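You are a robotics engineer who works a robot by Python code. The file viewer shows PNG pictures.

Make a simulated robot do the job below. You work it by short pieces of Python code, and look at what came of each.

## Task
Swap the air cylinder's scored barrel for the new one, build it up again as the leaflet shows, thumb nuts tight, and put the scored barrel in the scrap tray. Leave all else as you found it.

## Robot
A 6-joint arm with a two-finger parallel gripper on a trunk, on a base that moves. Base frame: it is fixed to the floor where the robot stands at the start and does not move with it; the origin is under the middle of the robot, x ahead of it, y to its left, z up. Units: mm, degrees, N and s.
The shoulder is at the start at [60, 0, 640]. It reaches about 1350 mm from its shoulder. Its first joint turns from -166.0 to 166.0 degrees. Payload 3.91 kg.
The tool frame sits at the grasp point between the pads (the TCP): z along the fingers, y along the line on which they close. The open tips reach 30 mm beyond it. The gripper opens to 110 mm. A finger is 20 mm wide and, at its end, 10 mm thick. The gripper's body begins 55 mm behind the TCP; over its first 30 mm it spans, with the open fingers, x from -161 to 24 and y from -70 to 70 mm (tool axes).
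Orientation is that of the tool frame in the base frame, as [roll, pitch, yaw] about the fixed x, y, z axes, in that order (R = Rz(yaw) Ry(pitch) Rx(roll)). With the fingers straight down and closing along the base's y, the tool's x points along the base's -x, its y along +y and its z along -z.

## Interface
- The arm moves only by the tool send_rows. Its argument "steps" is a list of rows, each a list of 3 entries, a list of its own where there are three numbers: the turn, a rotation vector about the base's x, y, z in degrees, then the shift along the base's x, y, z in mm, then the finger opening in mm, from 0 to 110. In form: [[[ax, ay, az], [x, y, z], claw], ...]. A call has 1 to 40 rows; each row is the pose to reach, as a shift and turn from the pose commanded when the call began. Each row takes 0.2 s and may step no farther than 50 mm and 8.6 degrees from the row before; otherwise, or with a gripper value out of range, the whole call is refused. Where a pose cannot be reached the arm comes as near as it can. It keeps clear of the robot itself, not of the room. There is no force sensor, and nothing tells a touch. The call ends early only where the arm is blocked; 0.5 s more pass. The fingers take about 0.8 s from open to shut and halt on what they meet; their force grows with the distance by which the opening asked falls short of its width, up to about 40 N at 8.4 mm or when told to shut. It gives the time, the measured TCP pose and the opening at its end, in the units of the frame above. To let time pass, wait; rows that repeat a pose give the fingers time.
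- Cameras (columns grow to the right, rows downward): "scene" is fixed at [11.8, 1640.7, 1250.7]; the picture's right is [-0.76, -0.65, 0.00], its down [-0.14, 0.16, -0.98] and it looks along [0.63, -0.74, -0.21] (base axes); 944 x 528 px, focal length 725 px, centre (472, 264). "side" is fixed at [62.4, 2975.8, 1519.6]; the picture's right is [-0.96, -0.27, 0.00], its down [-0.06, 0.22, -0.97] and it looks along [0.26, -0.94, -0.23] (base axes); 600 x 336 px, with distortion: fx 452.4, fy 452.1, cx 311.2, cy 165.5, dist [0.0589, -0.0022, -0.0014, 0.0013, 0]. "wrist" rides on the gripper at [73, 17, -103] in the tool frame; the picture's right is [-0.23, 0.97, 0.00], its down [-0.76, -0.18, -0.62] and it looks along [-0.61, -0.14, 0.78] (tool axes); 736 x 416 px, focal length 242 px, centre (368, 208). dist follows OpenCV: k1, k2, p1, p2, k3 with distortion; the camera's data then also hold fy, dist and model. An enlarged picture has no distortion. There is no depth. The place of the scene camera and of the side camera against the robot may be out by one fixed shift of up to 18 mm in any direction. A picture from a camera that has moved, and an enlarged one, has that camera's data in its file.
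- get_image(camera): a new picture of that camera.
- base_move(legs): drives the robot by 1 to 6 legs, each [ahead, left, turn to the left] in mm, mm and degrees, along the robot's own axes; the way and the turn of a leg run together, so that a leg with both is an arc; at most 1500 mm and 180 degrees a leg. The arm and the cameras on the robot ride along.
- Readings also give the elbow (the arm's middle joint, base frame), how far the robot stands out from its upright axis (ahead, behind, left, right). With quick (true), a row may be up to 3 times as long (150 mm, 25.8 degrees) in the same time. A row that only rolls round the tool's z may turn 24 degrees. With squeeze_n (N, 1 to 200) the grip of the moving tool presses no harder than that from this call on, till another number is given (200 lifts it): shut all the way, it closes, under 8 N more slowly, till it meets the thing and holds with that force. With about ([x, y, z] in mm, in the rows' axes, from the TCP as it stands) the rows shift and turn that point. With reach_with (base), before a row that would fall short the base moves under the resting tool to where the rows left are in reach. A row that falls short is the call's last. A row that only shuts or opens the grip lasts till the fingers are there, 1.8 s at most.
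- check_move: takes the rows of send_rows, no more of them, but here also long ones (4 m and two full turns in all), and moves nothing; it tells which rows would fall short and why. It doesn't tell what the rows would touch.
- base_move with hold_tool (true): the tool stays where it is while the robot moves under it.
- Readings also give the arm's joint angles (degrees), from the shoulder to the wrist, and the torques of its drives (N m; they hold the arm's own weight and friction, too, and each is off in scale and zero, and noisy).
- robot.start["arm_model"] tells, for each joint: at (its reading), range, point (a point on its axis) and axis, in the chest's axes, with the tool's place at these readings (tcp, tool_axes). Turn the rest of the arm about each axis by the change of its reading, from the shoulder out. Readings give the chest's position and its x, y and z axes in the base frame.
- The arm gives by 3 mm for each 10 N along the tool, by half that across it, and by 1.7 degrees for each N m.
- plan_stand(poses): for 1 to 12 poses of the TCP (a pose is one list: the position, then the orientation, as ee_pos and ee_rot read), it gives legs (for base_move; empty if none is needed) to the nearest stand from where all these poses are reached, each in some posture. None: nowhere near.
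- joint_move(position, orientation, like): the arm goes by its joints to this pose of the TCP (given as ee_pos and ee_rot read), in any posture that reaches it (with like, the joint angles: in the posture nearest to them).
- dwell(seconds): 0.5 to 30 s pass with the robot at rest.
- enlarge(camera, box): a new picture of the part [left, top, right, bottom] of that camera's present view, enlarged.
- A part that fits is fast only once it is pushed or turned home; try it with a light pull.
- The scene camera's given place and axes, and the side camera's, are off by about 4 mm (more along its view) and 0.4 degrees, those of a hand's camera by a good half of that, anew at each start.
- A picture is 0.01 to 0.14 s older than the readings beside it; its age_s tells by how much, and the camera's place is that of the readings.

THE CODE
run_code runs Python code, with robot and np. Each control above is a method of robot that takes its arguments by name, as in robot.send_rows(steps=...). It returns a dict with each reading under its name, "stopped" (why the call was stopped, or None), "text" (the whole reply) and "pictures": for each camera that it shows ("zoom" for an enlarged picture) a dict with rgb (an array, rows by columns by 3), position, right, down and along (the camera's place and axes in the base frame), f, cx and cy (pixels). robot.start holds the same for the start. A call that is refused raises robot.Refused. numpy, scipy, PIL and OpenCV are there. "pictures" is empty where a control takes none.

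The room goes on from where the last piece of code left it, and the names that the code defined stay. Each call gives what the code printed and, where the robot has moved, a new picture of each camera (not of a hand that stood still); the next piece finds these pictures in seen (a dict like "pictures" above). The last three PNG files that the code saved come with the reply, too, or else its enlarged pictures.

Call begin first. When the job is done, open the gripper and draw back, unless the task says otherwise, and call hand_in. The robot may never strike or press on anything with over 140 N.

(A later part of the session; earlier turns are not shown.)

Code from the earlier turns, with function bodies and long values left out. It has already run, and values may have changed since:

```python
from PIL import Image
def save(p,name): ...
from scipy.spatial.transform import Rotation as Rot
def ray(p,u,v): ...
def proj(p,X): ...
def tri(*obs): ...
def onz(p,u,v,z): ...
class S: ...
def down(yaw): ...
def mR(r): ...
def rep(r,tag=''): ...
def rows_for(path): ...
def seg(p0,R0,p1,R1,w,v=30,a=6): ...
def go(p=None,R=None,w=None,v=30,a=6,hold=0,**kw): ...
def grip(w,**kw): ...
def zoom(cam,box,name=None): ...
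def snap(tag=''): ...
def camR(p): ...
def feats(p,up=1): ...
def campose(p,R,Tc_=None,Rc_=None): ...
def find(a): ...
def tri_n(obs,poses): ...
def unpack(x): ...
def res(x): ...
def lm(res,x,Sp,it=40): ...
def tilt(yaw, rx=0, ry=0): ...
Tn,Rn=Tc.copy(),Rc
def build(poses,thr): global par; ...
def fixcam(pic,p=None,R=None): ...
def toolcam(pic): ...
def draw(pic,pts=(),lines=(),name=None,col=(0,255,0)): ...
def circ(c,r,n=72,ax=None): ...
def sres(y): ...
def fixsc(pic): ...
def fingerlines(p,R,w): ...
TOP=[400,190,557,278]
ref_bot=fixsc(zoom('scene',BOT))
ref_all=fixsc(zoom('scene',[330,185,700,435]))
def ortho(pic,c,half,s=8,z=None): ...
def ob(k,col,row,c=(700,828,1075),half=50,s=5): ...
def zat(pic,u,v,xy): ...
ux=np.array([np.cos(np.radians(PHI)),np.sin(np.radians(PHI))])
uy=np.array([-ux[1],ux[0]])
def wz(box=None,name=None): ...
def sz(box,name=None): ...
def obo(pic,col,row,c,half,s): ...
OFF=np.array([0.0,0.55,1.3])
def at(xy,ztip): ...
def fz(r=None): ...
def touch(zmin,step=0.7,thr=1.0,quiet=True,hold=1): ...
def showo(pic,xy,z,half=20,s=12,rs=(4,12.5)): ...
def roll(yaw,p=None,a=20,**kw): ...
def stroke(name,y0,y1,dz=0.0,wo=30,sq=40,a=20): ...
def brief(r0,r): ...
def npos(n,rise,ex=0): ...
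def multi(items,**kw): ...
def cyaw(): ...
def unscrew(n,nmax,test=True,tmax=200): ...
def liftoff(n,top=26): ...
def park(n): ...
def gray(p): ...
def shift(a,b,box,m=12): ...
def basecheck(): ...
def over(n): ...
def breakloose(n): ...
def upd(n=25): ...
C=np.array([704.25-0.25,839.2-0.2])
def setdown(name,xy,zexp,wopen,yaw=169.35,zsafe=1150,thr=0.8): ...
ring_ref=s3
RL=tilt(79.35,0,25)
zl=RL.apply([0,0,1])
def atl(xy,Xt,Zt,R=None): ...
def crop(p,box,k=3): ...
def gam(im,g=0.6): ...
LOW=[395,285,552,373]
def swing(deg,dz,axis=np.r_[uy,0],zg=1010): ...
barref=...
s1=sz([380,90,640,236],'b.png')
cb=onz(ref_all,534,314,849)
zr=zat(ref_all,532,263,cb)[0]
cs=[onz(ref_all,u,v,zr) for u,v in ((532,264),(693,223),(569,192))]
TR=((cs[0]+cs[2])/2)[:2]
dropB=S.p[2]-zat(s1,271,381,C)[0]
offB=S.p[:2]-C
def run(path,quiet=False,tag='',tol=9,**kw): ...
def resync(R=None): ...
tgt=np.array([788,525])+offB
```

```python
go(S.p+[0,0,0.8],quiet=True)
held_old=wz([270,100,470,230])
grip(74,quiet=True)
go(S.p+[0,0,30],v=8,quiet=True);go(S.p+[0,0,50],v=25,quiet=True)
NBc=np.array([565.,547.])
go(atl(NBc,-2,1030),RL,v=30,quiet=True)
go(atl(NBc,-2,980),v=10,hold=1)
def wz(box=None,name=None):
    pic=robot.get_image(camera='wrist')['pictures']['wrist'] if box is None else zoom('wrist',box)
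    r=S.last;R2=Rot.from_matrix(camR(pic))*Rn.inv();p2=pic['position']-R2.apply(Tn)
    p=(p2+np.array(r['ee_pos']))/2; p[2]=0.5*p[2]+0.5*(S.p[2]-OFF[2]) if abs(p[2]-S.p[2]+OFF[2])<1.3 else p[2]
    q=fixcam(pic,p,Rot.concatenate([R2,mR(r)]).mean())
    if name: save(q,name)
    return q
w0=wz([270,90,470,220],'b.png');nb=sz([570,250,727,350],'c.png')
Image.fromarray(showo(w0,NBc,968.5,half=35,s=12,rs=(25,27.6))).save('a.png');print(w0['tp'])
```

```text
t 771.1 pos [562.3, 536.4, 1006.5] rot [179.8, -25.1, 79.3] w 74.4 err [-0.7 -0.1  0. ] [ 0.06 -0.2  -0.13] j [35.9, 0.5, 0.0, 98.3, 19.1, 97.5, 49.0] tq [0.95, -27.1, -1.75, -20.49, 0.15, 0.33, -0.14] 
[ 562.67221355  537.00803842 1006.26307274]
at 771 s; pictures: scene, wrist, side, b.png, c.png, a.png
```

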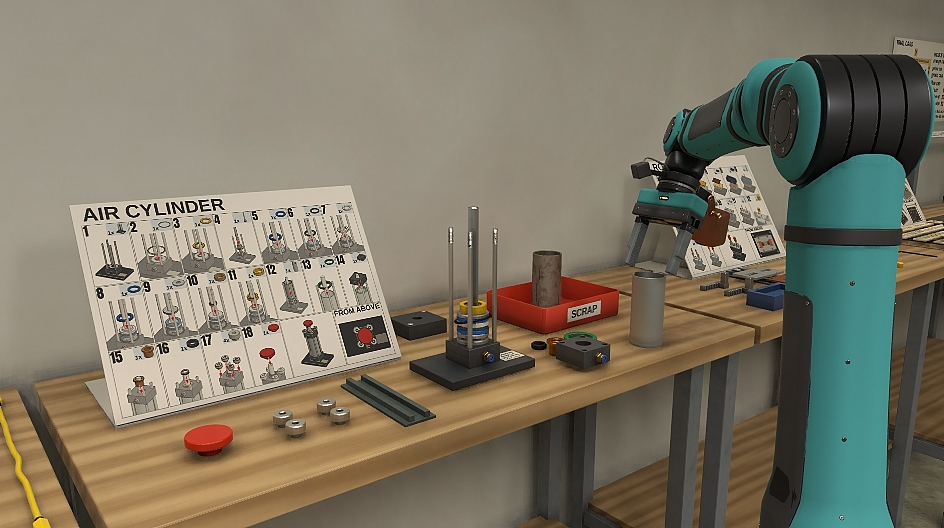

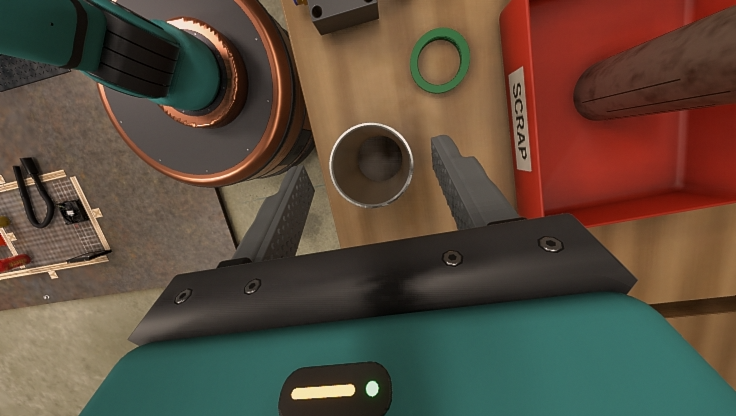

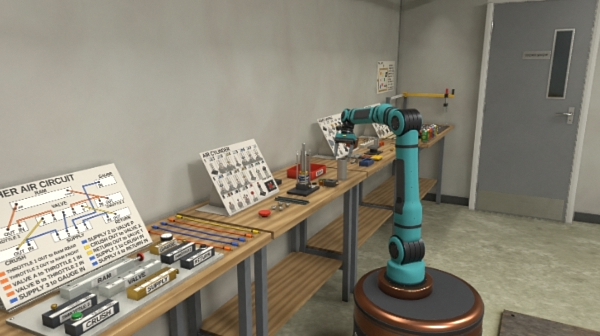

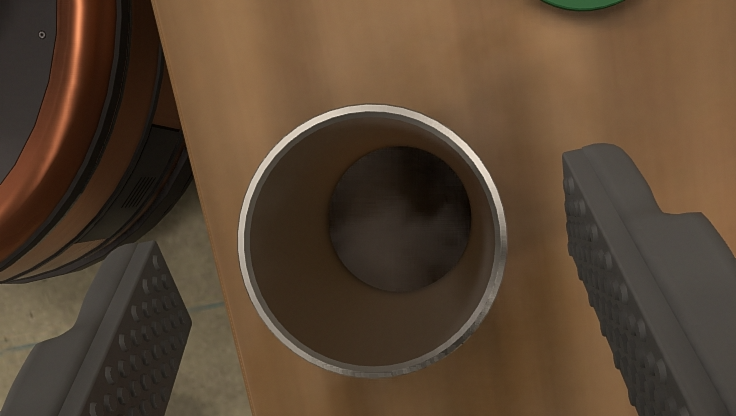

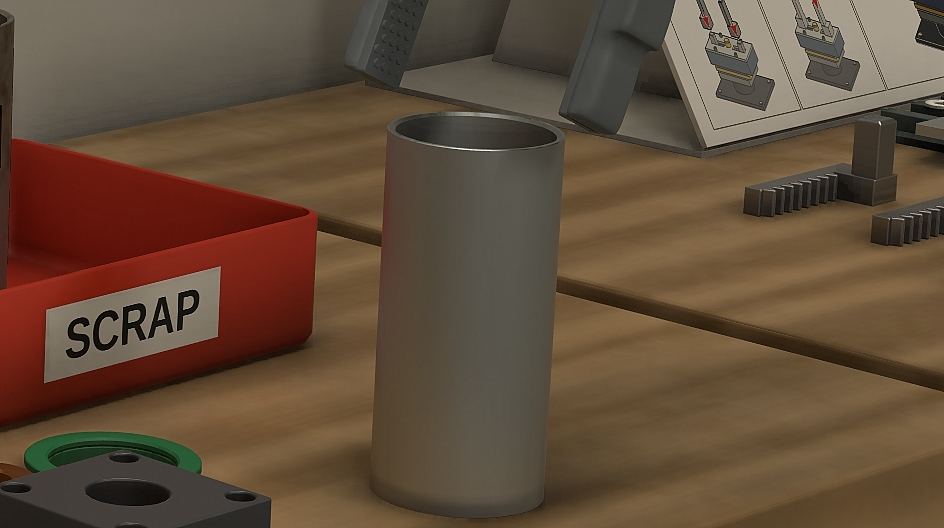

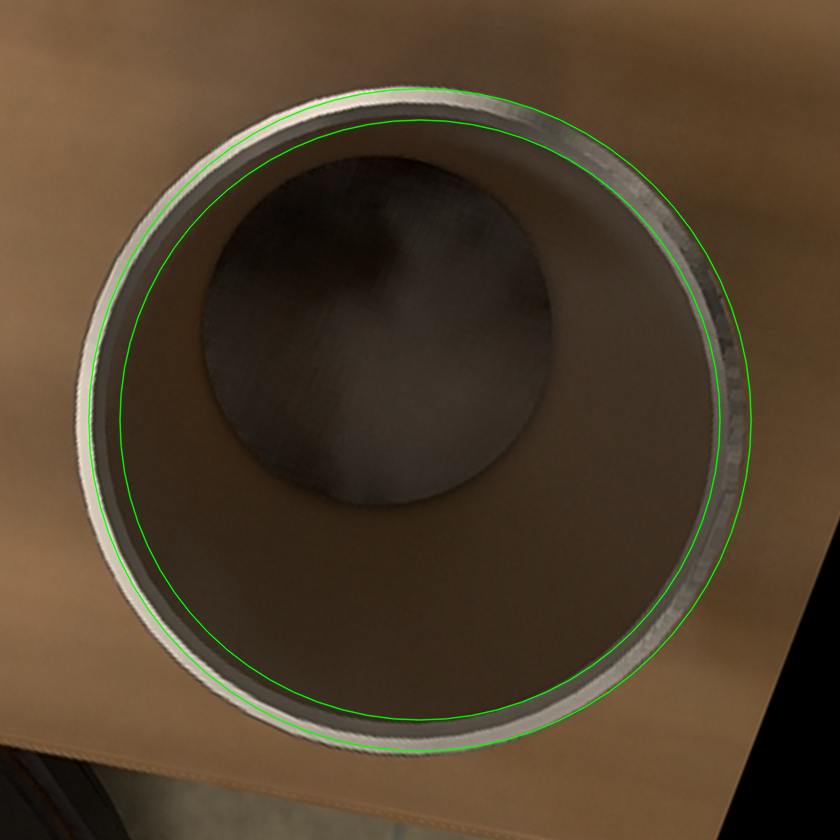

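```python
NBc=np.array([565.2,547.6])
go(atl(NBc,-2,954),v=5,hold=1)
grip(61,quiet=True)
r=grip(0,squeeze_n=8);r=go(hold=2,quiet=True)
r=grip(0,squeeze_n=40)
pN=S.p.copy()
go(pN+[0,0,6],v=2,quiet=True);go(pN+[0,0,50],v=10,hold=1)
held_new=wz([270,100,470,230]);nb=sz([570,220,727,350],'b.png')
Image.fromarray(np.hstack([held_old['rgb'],held_new['rgb']])).save('a.png')
ph=atl(C,-2,1003+212)
path=[(np.array([690,745,1060.]),RL,0),(np.array([690,765,ph[2]]),RL,0),(ph,RL,0)]
print(robot.check_move(steps=rows_for(path))['text'])
```

```text
t 772.7 pos [564.5, 536.7, 980.0] rot [179.8, -25.2, 79.4] w 74.4 err [ 1.3 -0.4 -0.5] [ 0.16 -0.21 -0.03] j [35.8, 0.8, 0.0, 100.7, 19.0, 94.9, 48.1] tq [0.79, -26.91, -1.59, -20.34, 0.22, 0.33, -0.13] 
 t 774.2 pos [563.3, 537.1, 980.5] rot [179.6, -25.1, 79.3] w 54.0 err [ 0.1 -0.   0. ] [ 0.03 -0.37 -0.22] j [35.9, 0.8, 0.0, 100.8, 19.1, 94.8, 48.0] tq [1.0, -26.64, -1.57, -21.06, 0.27, 0.47, -0.05] 
 t 775.8 pos [563.5, 537.6, 980.5] rot [179.7, -25.2, 79.5] w 53.8 err [0.3 0.5 0. ] [ 0.15 -0.3   0.02] j [35.9, 0.8, 0.0, 100.8, 19.1, 94.9, 48.1] tq [1.27, -26.01, -1.77, -20.39, 0.13, 0.15, -0.1] 
 t 778.5 pos [563.6, 536.7, 1030.1] rot [179.7, -25.1, 79.5] w 53.8 err [ 0.4 -0.4 -0.4] [ 0.05 -0.29  0.02] j [35.8, 0.4, 0.0, 95.9, 19.3, 99.7, 49.8] tq [0.95, -27.09, -1.43, -21.47, 0.4, 0.52, -0.06] 
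every row is in reach
at 778 s; pictures: scene, wrist, side, b.png, a.png
```

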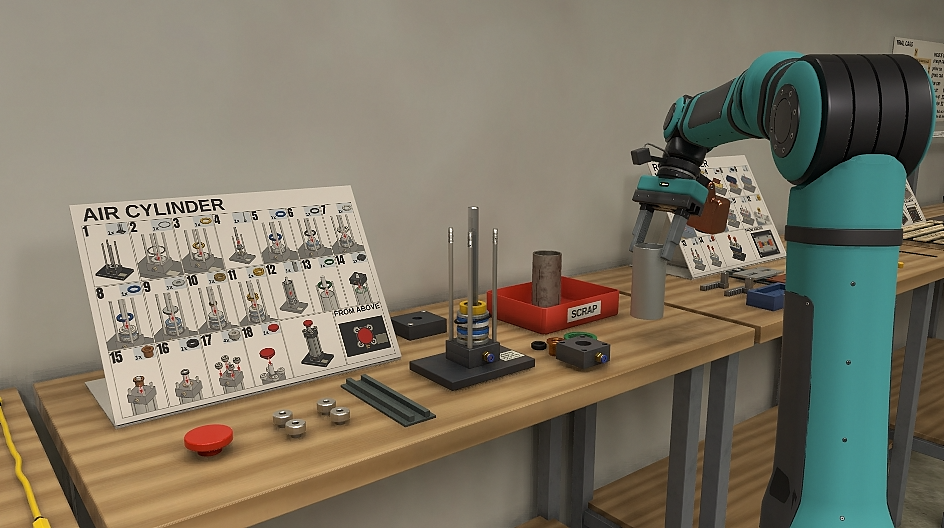

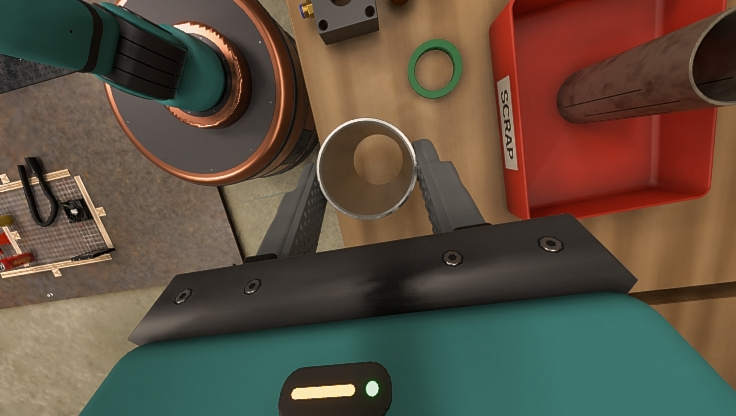

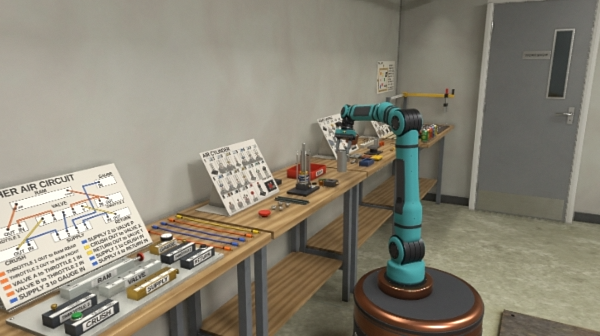

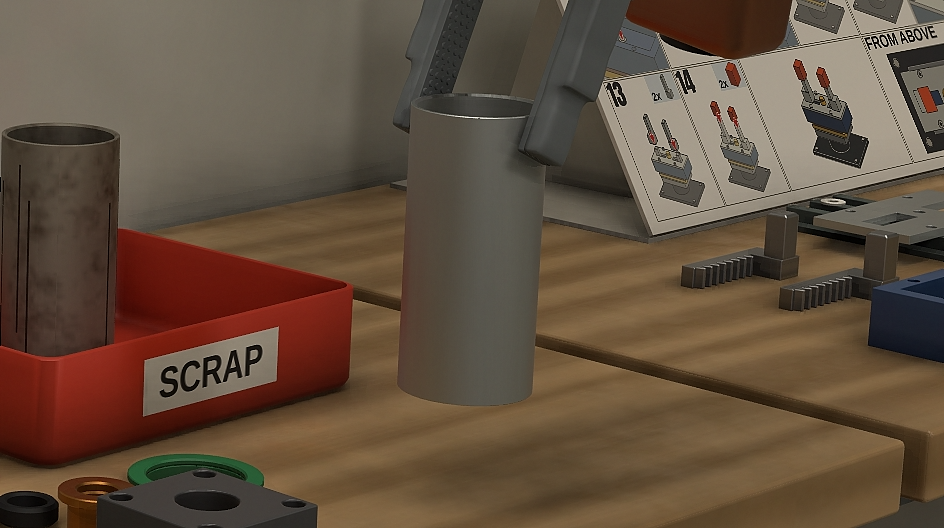

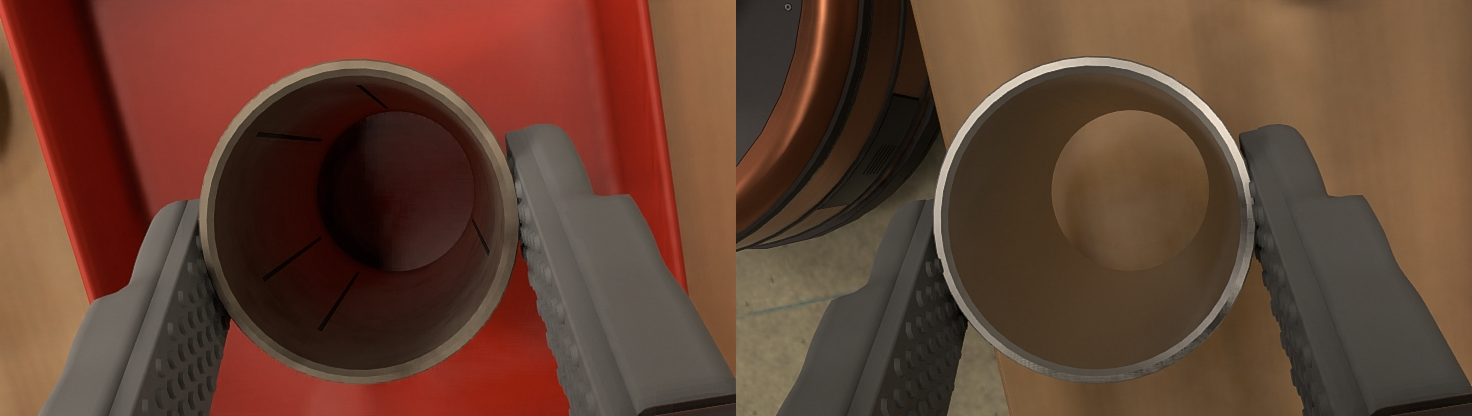

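```python
go([S.p[0],S.p[1],1060],quiet=True)
go([690,745,1060],v=25,quiet=True)
go([690,762,ph[2]],v=25)
go(ph,v=12,hold=1)
s1=sz([380,90,640,236],'b.png')
go(atl(C,-2,1003+180),v=8,hold=1)
s1=sz([400,150,557,238]);s2=sz(TOP);w0=wz([230,60,510,218])
Image.fromarray(np.vstack([np.hstack([barref[0]['rgb'][:,250:650],s1['rgb'][:,250:650],barref[1]['rgb'][:,250:650],s2['rgb'][:,250:650]])])).save('a.png')
Image.fromarray(np.hstack([barref[2]['rgb'],w0['rgb']])).save('c.png')
```

```text
t 784.3 pos [691.0, 761.1, 1241.3] rot [179.7, -25.1, 79.5] w 53.8 err [ 1.  -0.9 -0.2] [ 0.05 -0.29  0.02] j [10.5, -0.2, 0.0, 74.1, 26.0, 110.7, 82.9] tq [0.97, -25.29, -1.61, -19.77, 0.41, 0.23, -0.17] 
 t 785.9 pos [703.0, 827.5, 1242.3] rot [179.7, -25.1, 79.5] w 53.8 err [ 1.  -1.   0.8] [ 0.05 -0.29  0.02] j [3.7, -1.6, 0.0, 75.6, 26.1, 107.7, 89.1] tq [0.5, -23.75, -1.64, -19.91, 0.48, 0.06, -0.09] 
 t 787.1 pos [702.7, 828.2, 1209.1] rot [179.7, -25.1, 79.5] w 53.8 err [ 0.7 -0.3 -0.4] [ 0.05 -0.29  0.02] j [3.7, -2.8, 0.0, 80.3, 25.7, 104.5, 87.5] tq [0.21, -23.21, -1.79, -20.51, 0.41, 0.03, -0.07]
at 787 s; pictures: scene, wrist, side, b.png, a.png, c.png
```

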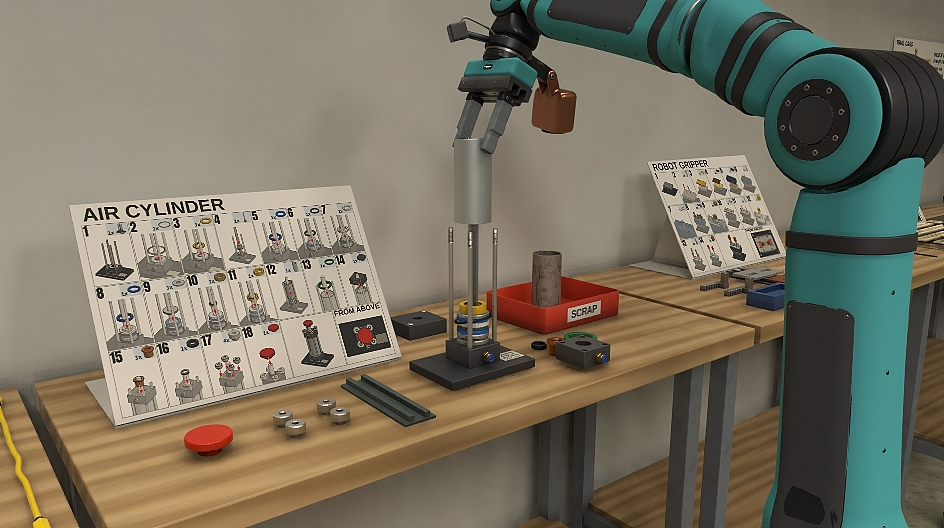

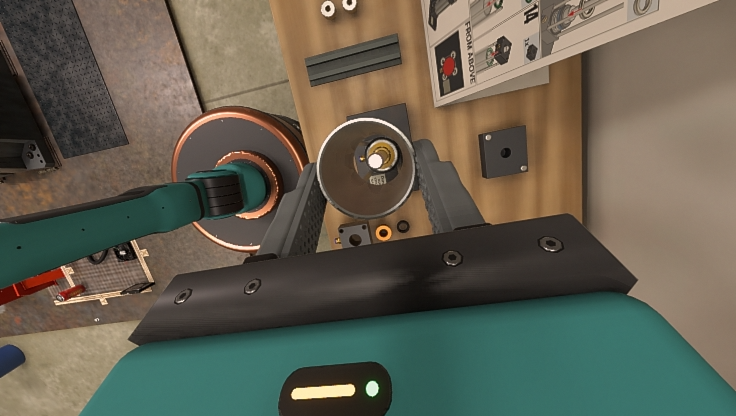

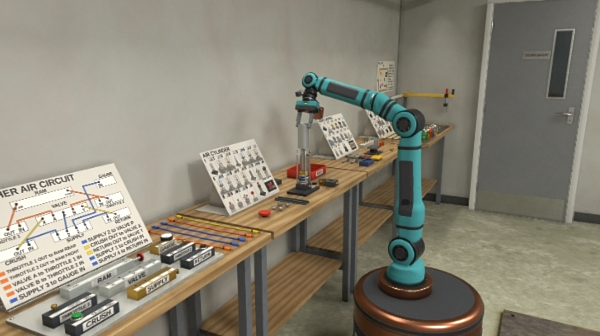

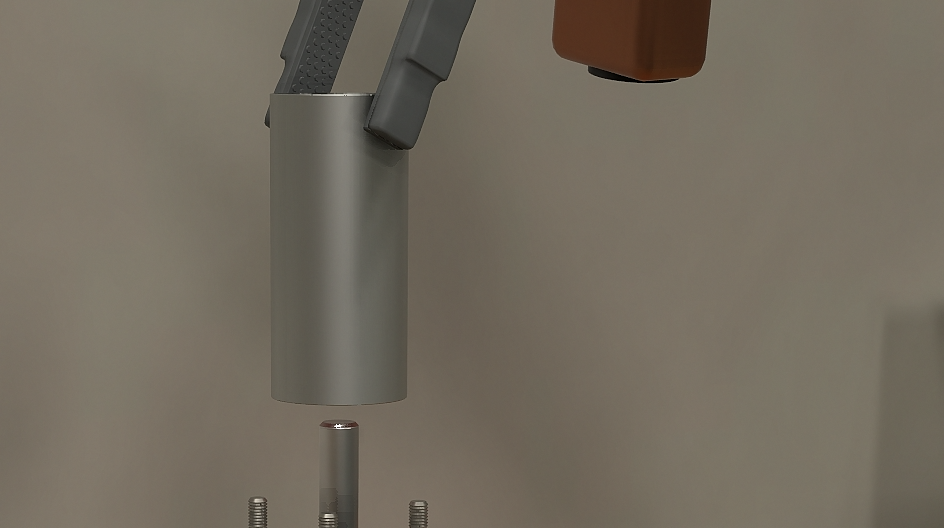

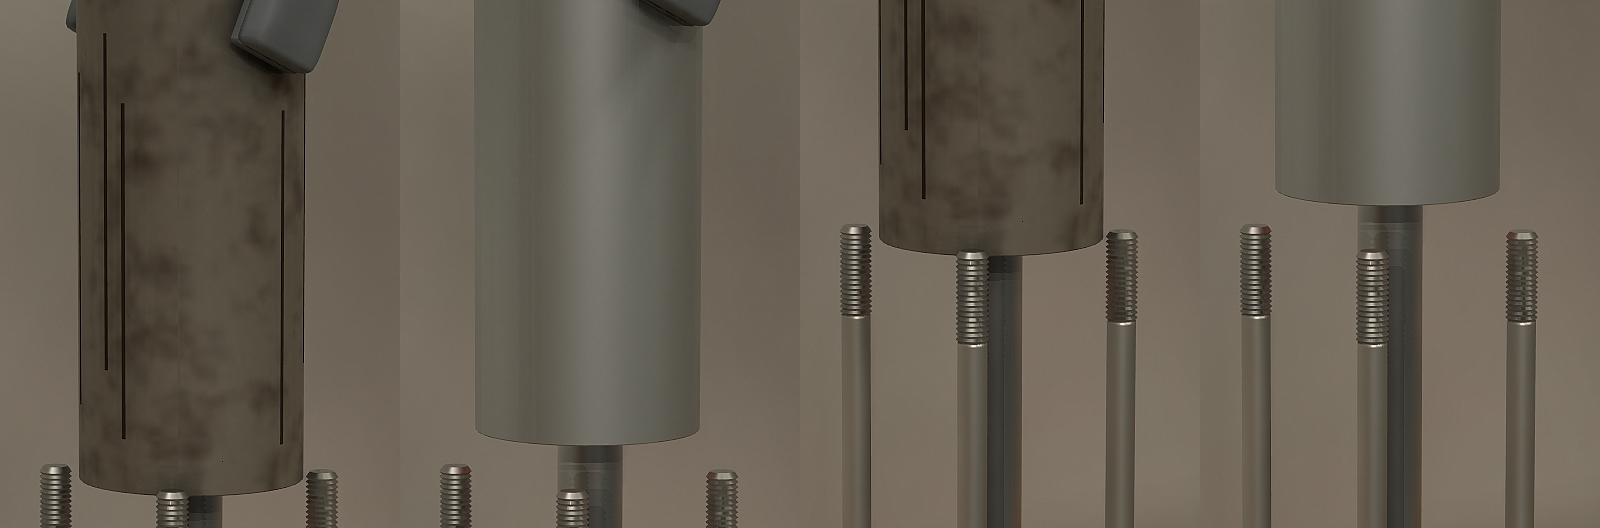

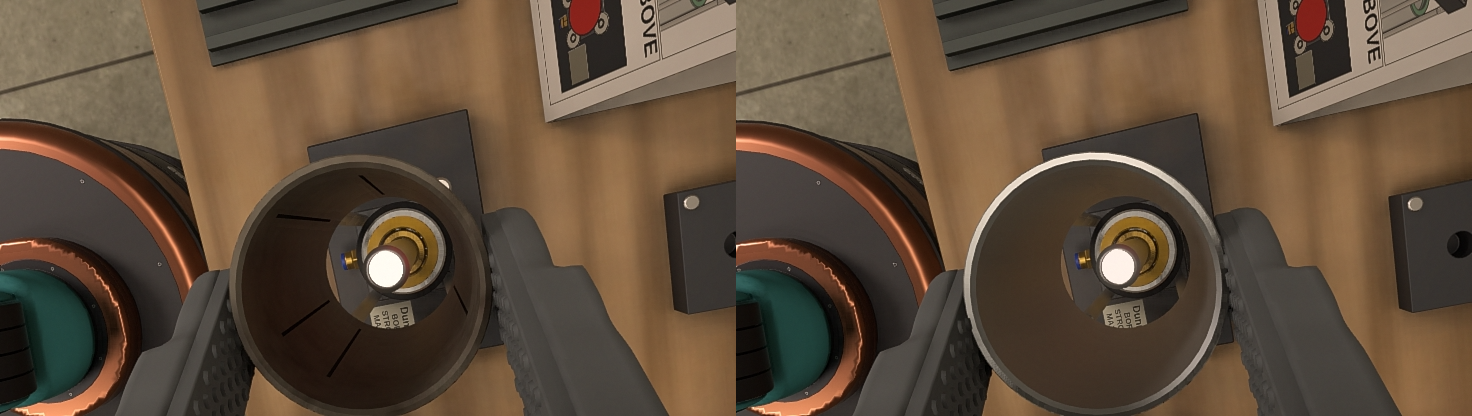

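```python
zb=zat(s2,326,194,C)[0];print('bottom',zb,S.p[2]-zb);dropN=S.p[2]-zb
a_=onz(w0,390,263,zb)[:2];b_=onz(w0,381.5,267,1100.5)[:2];print((a_-b_)@ux,(a_-b_)@uy)
pb=S.p.copy()+[-0.3,-0.1,0]
def zb_to(z): return np.array([pb[0],pb[1],z+dropN])
out=[]
for z in (1072,1068,1064,1055,1035,1010,985,965,958):
    r=go(zb_to(z),v=2 if z>1060 else 5,quiet=True);out.append((z,r['ee_pos'],fz(r),r['width'],r['joint torques'][4:]))
    if fz(r)>-19: break
print(*out,sep='\n')
s1=sz(LOW);Image.fromarray(gam(crop(s1,[300,0,640,420],2))).save('a.png');w0=wz([300,110,450,195],'b.png')
```

```text
bottom 1078.2 131.28923361109946
1.8429176260544338 -0.06045348275913079
(1072, [702.2, 827.7, 1202.6], -20.32, 53.8, [0.41, 0.06, -0.15])
(1068, [702.0, 826.9, 1198.0], -20.53, 53.8, [0.39, 0.06, -0.15])
(1064, [702.0, 827.9, 1195.1], -20.12, 53.8, [0.37, 0.08, -0.07])
(1055, [702.9, 826.5, 1186.0], -20.46, 53.8, [0.39, 0.06, -0.07])
(1035, [703.5, 826.8, 1166.3], -21.02, 53.8, [0.39, 0.05, -0.13])
(1010, [701.8, 827.4, 1142.0], -21.07, 53.8, [0.4, 0.11, -0.14])
(985, [702.1, 827.3, 1116.5], -21.22, 53.8, [0.4, 0.09, -0.12])
(965, [702.0, 828.0, 1096.8], -21.53, 53.8, [0.41, 0.13, -0.09])
(958, [701.8, 828.4, 1089.2], -21.13, 53.8, [0.46, 0.11, -0.13])
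at 797 s; pictures: scene, wrist, side, a.png, b.png
```

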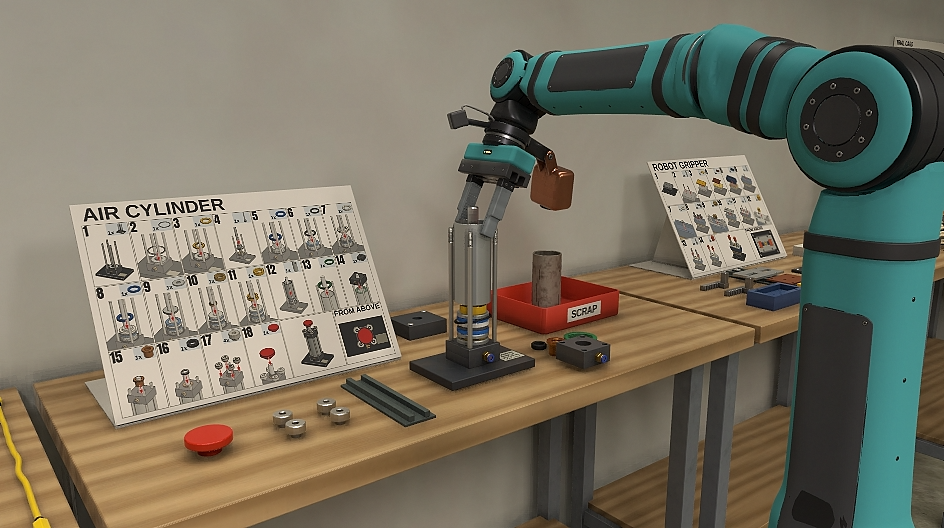

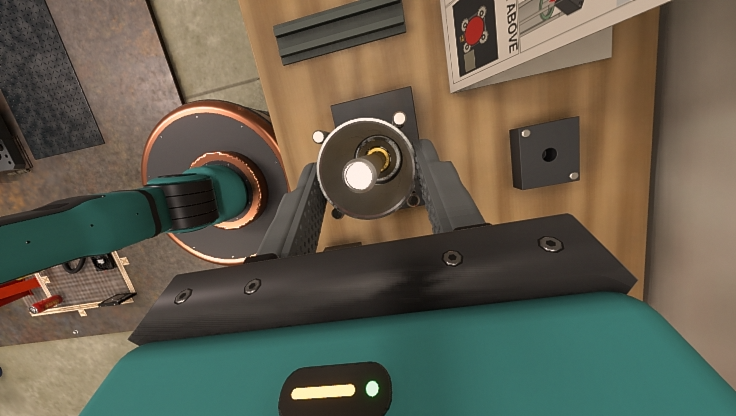

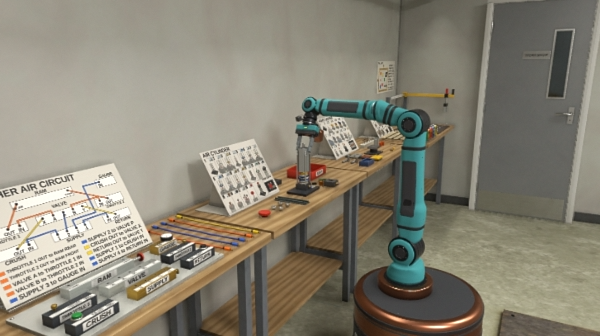

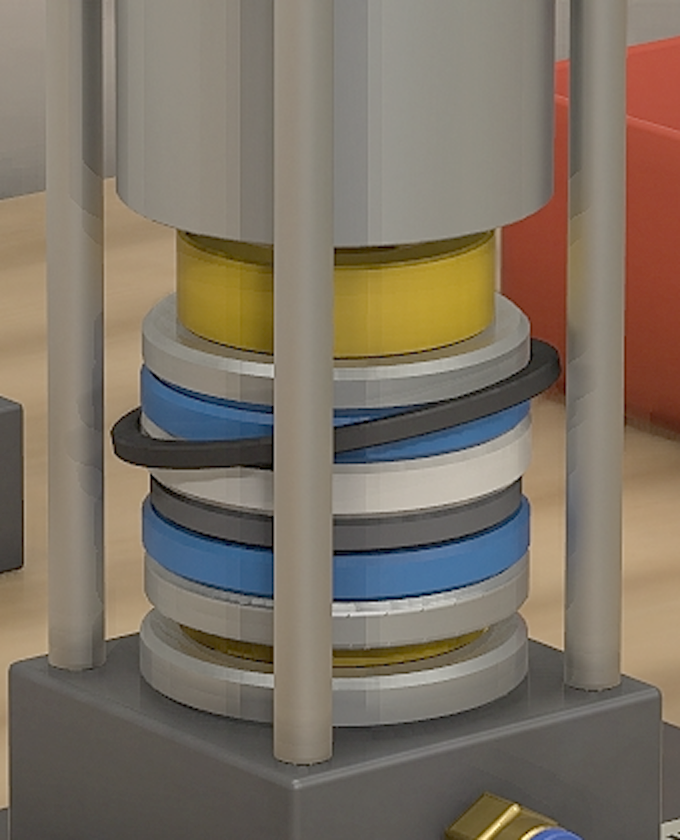

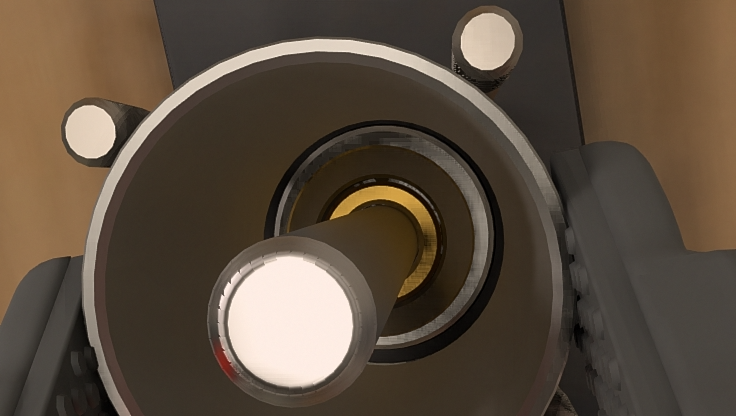

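```python
pb[:2]+=0.5*uy-0.45*ux
go(zb_to(952),v=2,quiet=True)
r=grip(0,squeeze_n=12)
def descend(zs,lim=-17.5,pics=(),v=1.5):
    out=[];ims=[]
    for z in zs:
        r=go(zb_to(z),v=v,quiet=True);out.append((z,r['ee_pos'],fz(r),r['width'],r['joint torques'][4:]))
        if z in pics or fz(r)>lim: ims.append(gam(crop(sz(LOW),[300,40,640,420],1.15)))
        if fz(r)>lim: break
    print(*out,sep='\n')
    if ims: Image.fromarray(np.hstack(ims)).save('a.png')
descend([948,946,944,942,940,938,936,934,932,930,927],pics=(942,938,934,927))
```

```text
t 798.6 pos [702.2, 828.8, 1083.7] rot [179.8, -25.1, 79.5] w 53.7 err [ 0.8 -0.2  0.4] [ 0.07 -0.2   0.07] j [3.6, -5.0, 0.0, 96.0, 24.8, 92.3, 81.8] tq [0.66, -21.85, -1.81, -21.54, 0.49, 0.17, -0.1] 
(948, [701.8, 828.0, 1080.1], -21.23, 53.7, [0.39, 0.1, -0.14])
(946, [702.7, 828.6, 1078.3], -21.12, 53.7, [0.43, 0.12, -0.06])
(944, [701.3, 827.8, 1075.7], -21.17, 53.7, [0.39, 0.13, -0.14])
(942, [703.4, 828.2, 1072.8], -21.4, 53.7, [0.38, 0.14, -0.12])
(940, [702.4, 828.4, 1071.9], -21.11, 53.7, [0.42, 0.14, -0.1])
(938, [701.8, 828.4, 1069.0], -21.39, 53.7, [0.39, 0.05, -0.07])
(936, [701.6, 828.9, 1067.9], -21.1, 53.7, [0.22, -0.22, -0.15])
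(934, [701.9, 829.6, 1067.6], -19.9, 54.0, [0.15, -0.35, -0.21])
(932, [701.4, 828.2, 1065.7], -17.31, 54.0, [-0.14, 0.2, -0.08])
at 804 s; pictures: scene, wrist, side, a.png
```

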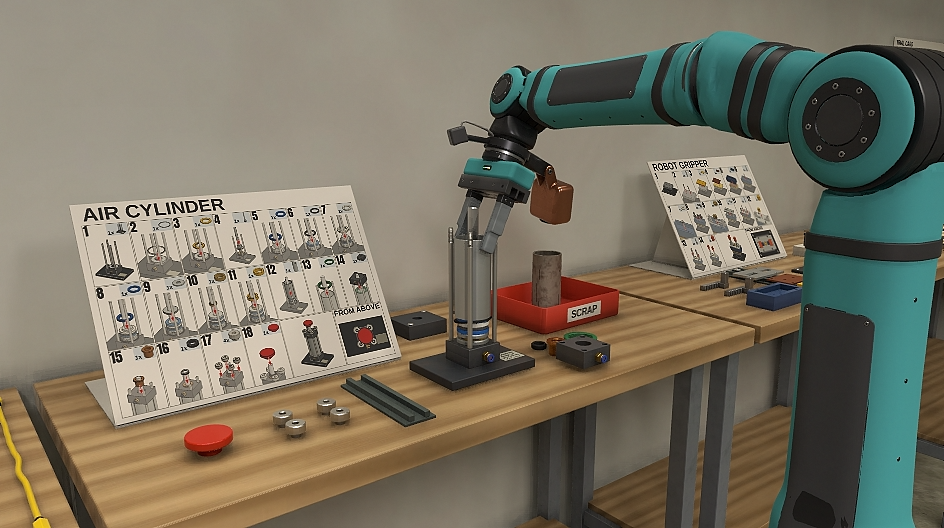

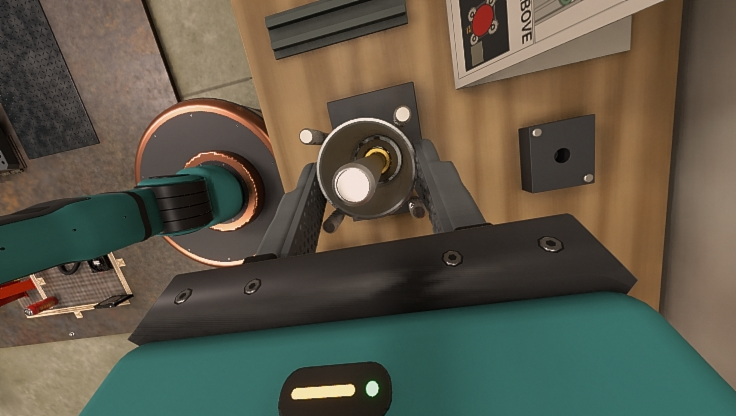

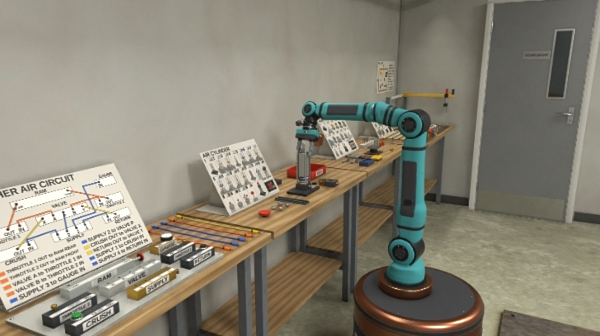

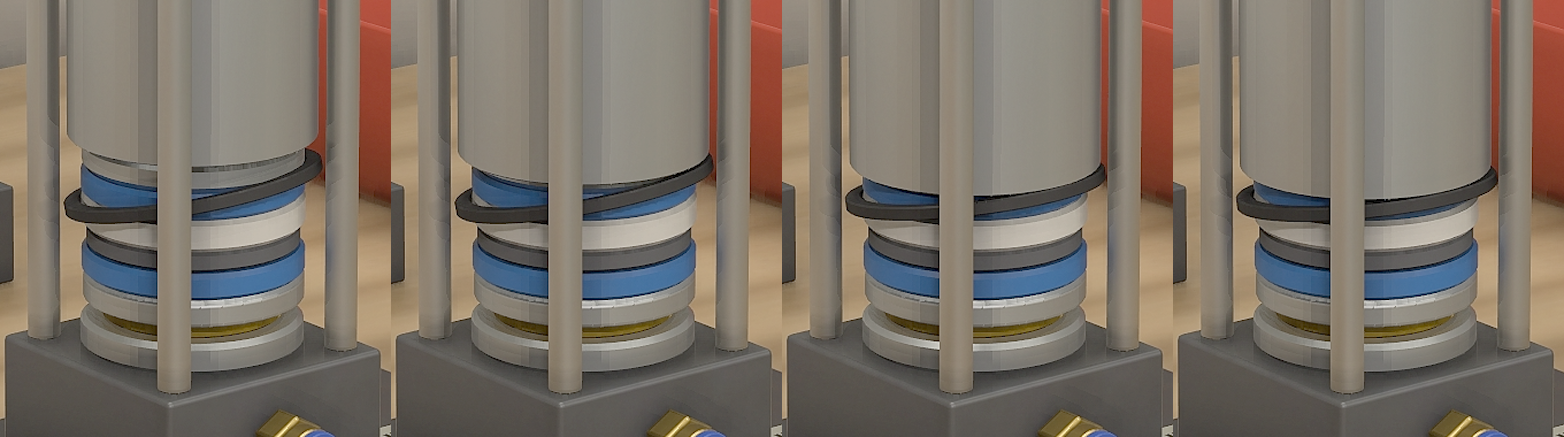

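```python
s1=sz(LOW);Image.fromarray(gam(crop(s1,[300,130,640,400],4))).save('a.png')
s2=sz([400,190,557,278],'b.png');w0=wz([290,100,460,240],'c.png');rep(robot.dwell(seconds=0.5))
```

```text
t 804.9 pos [701.8, 828.3, 1065.3] rot [179.7, -24.9, 79.4] w 53.9 err [ 0.4 -0.7  2. ] [-0.15 -0.25 -0.08] j [3.5, -5.1, 0.0, 97.9, 24.7, 90.6, 81.1] tq [0.93, -17.47, -1.48, -17.3, -0.15, -0.11, -0.09]
at 805 s; pictures: scene, wrist, side, a.png, b.png, c.png
```

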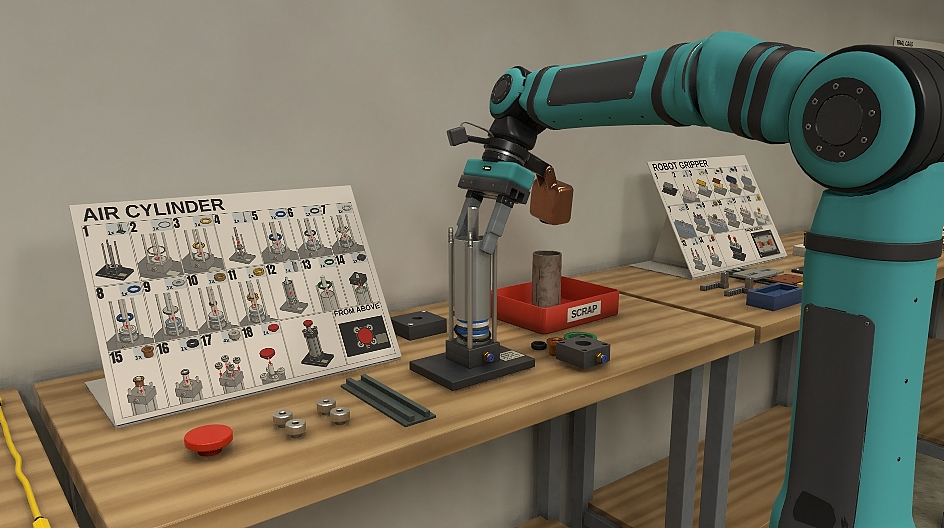

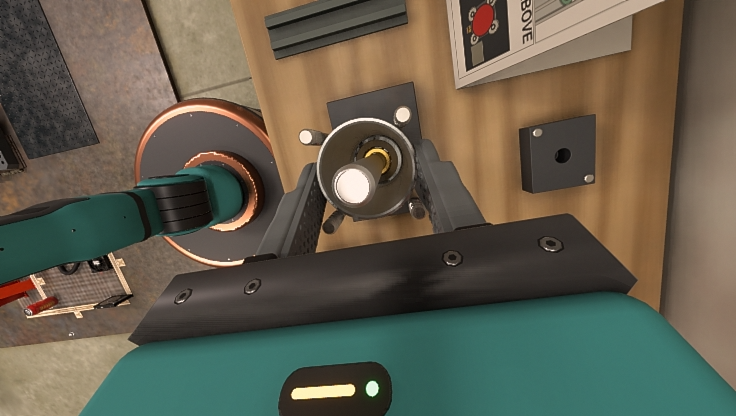

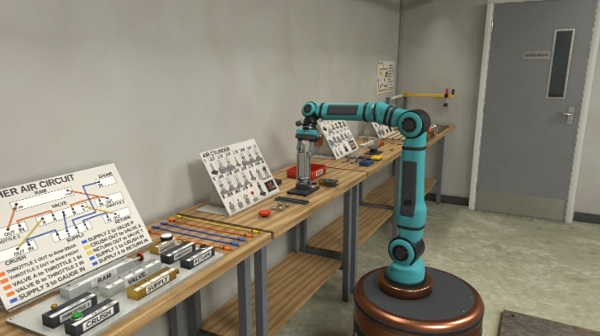

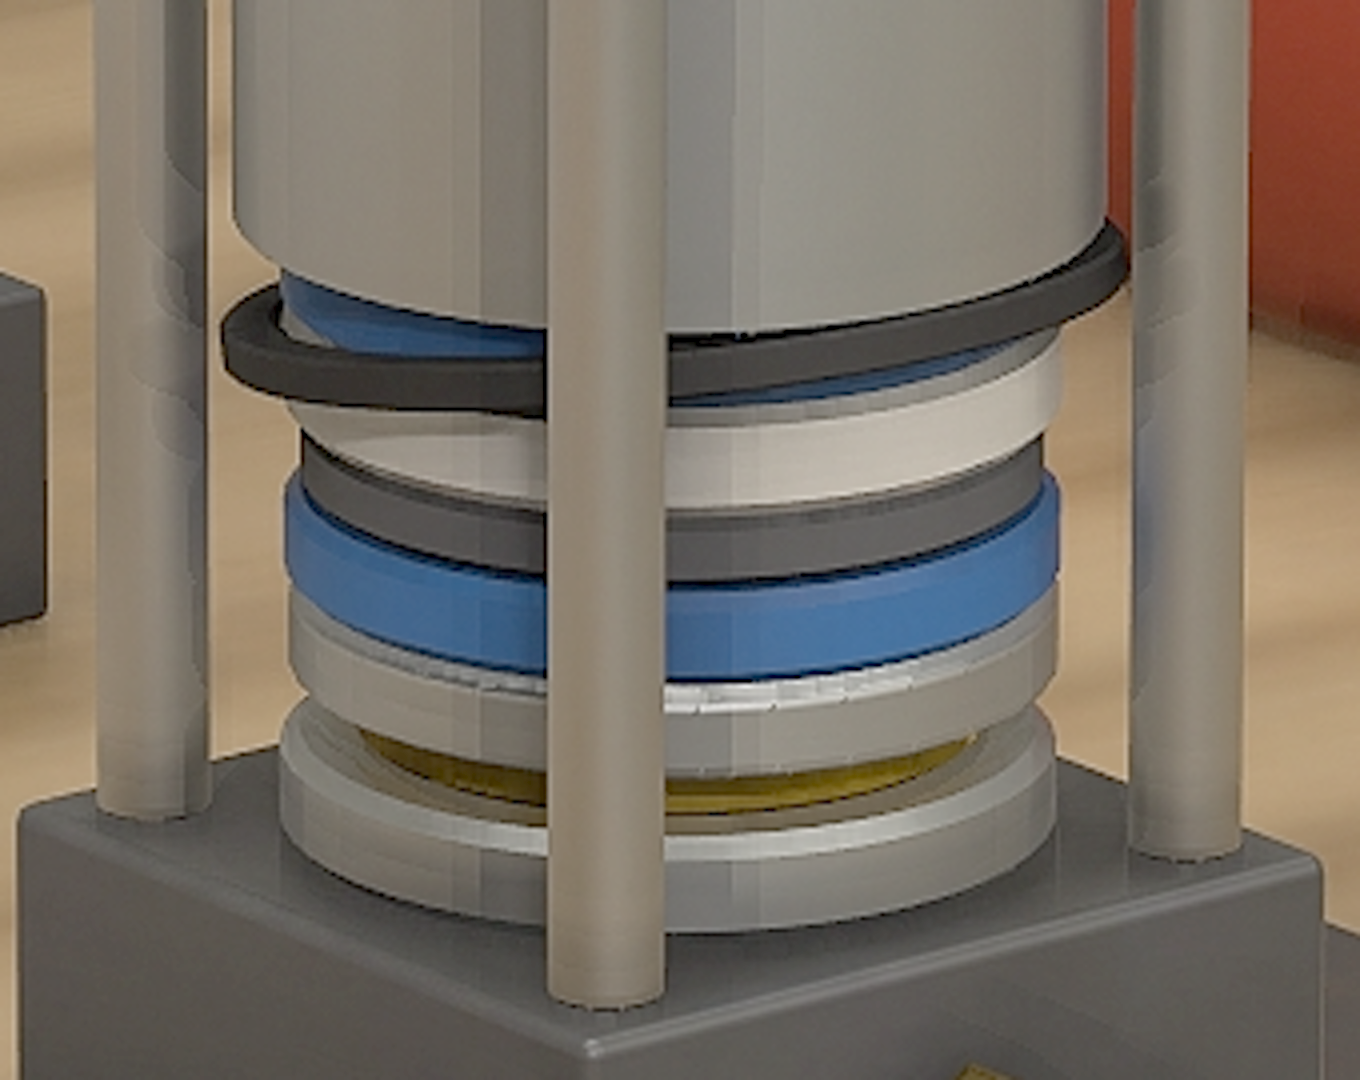

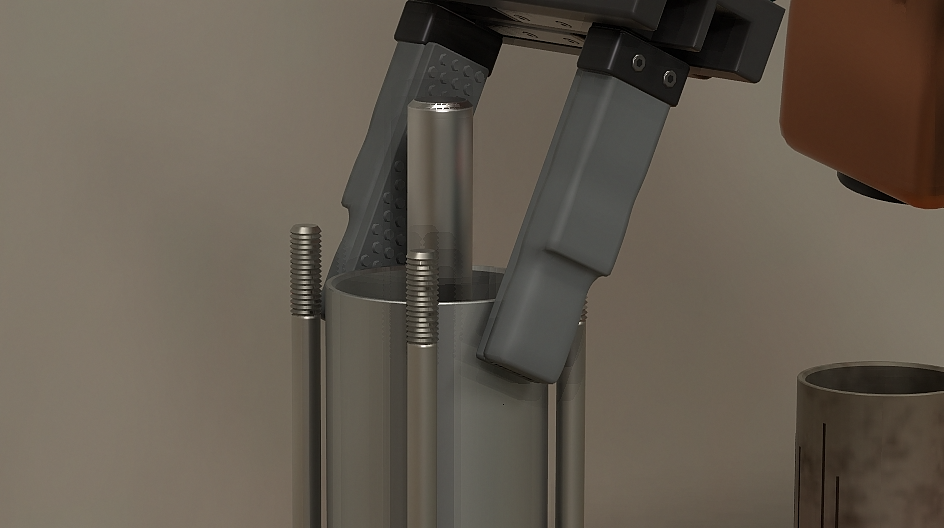

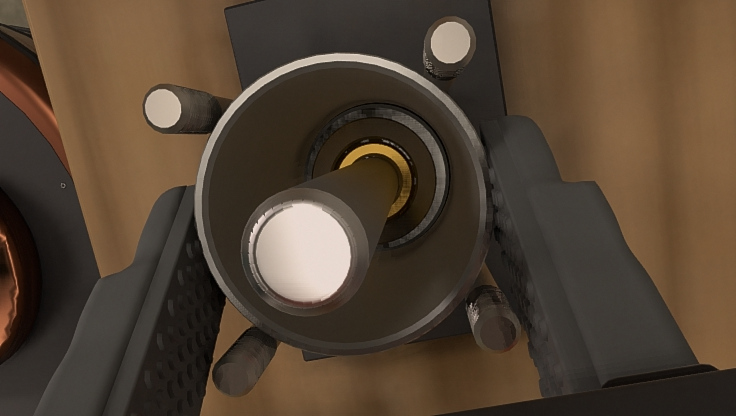

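```python
r=go(zb_to(938),v=1.5)
s_a=sz(LOW)
r=grip(54.0,squeeze_n=200);r=go(hold=3)
s_b=sz(LOW);s2=sz([400,190,557,278],'b.png')
Image.fromarray(gam(np.hstack([crop(s,[300,100,640,400],2) for s in (s_a,s_b)]))).save('a.png')
```

```text
t 806.1 pos [701.9, 829.2, 1068.7] rot [179.8, -25.1, 79.3] w 54.1 err [ 0.5  0.2 -0.6] [ 0.06 -0.2  -0.13] j [3.6, -5.1, 0.0, 97.6, 24.8, 90.9, 81.2] tq [1.46, -21.57, -1.61, -21.97, 0.54, -0.23, -0.17] 
 t 806.9 pos [702.0, 829.2, 1068.6] rot [179.8, -25.1, 79.2] w 54.1 err [ 0.6  0.2 -0.7] [ 0.06 -0.2  -0.23] j [3.6, -5.1, 0.0, 97.6, 24.8, 90.9, 81.2] tq [0.28, -20.9, -1.74, -20.95, 0.34, 0.16, -0.11] 
 t 807.8 pos [701.9, 829.3, 1068.6] rot [179.8, -25.1, 79.2] w 54.1 err [ 0.5  0.3 -0.7] [ 0.06 -0.2  -0.23] j [3.6, -5.1, 0.0, 97.6, 24.8, 90.9, 81.2] tq [0.79, -21.4, -1.67, -20.81, 0.29, 0.19, -0.11]
at 808 s; pictures: scene, wrist, side, b.png, a.png
```

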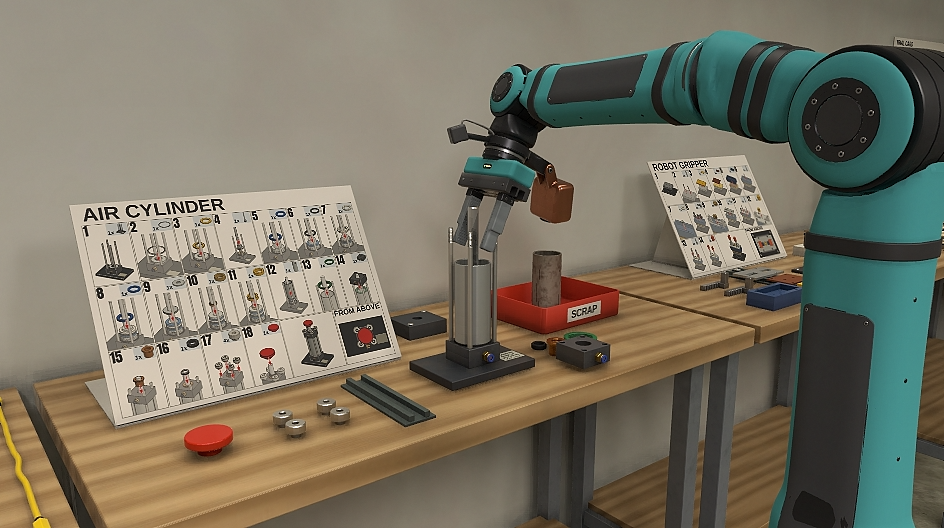

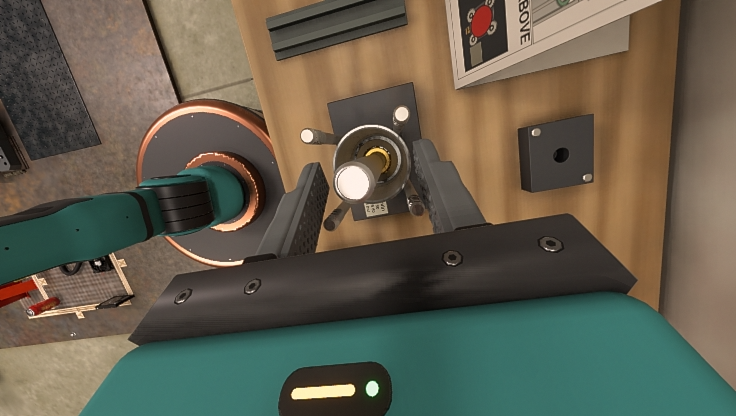

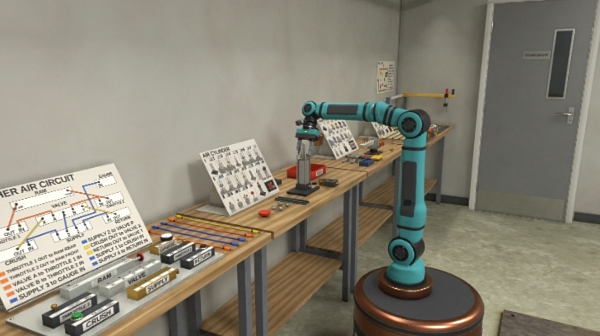

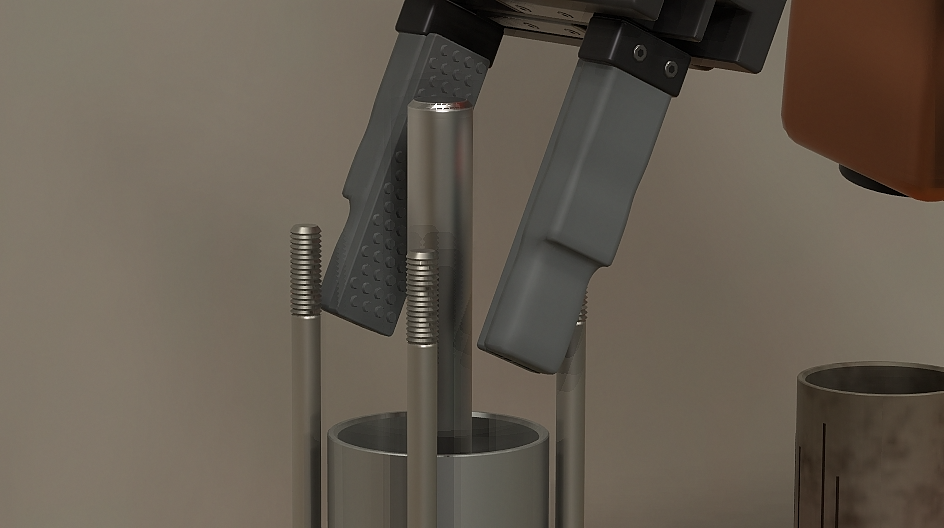

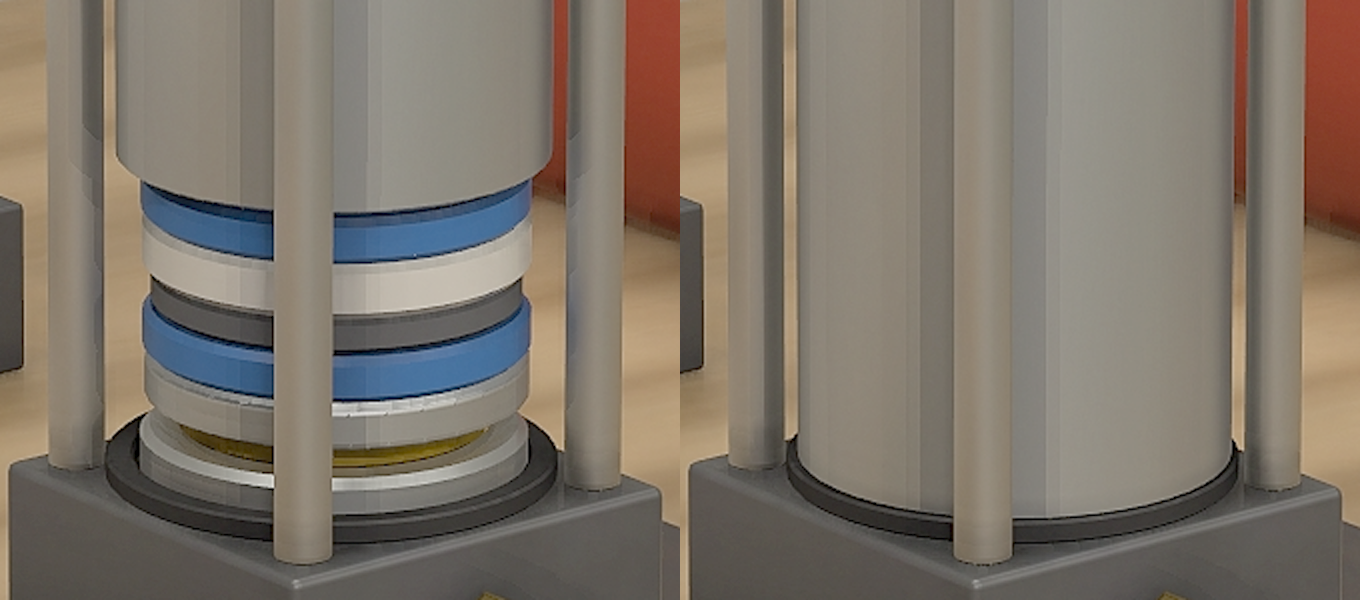

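```python
grip(72,quiet=True)
w0=wz([300,110,450,210],'c.png')
go(S.p-60*zl,v=10,quiet=True);go(S.p+[0,-10,50],v=20,quiet=True)
s1=sz([400,205,557,293]);b=basecheck()
print('new top',zat(s1,328,343,C))
Image.fromarray(gam(np.hstack([crop(ring_ref,[290,280,600,420],2.4),crop(s1,[290,280,600,420],2.4)]))).save('a.png')
Image.fromarray(gam(np.vstack([crop(ref_bot,[300,120,640,260],4),crop(b,[300,120,640,260],4)]))).save('b.png')
```

```text
base shift px [(0.91, 0.28, 0.99), (1.91, 0.14, 0.99), (0.81, -0.2, 0.99), (0.69, -0.07, 0.95), (1.23, 0.16, 0.97)]
new top (np.float64(1017.9), -27.4)
at 811 s; pictures: scene, wrist, side, c.png, a.png, b.png
```

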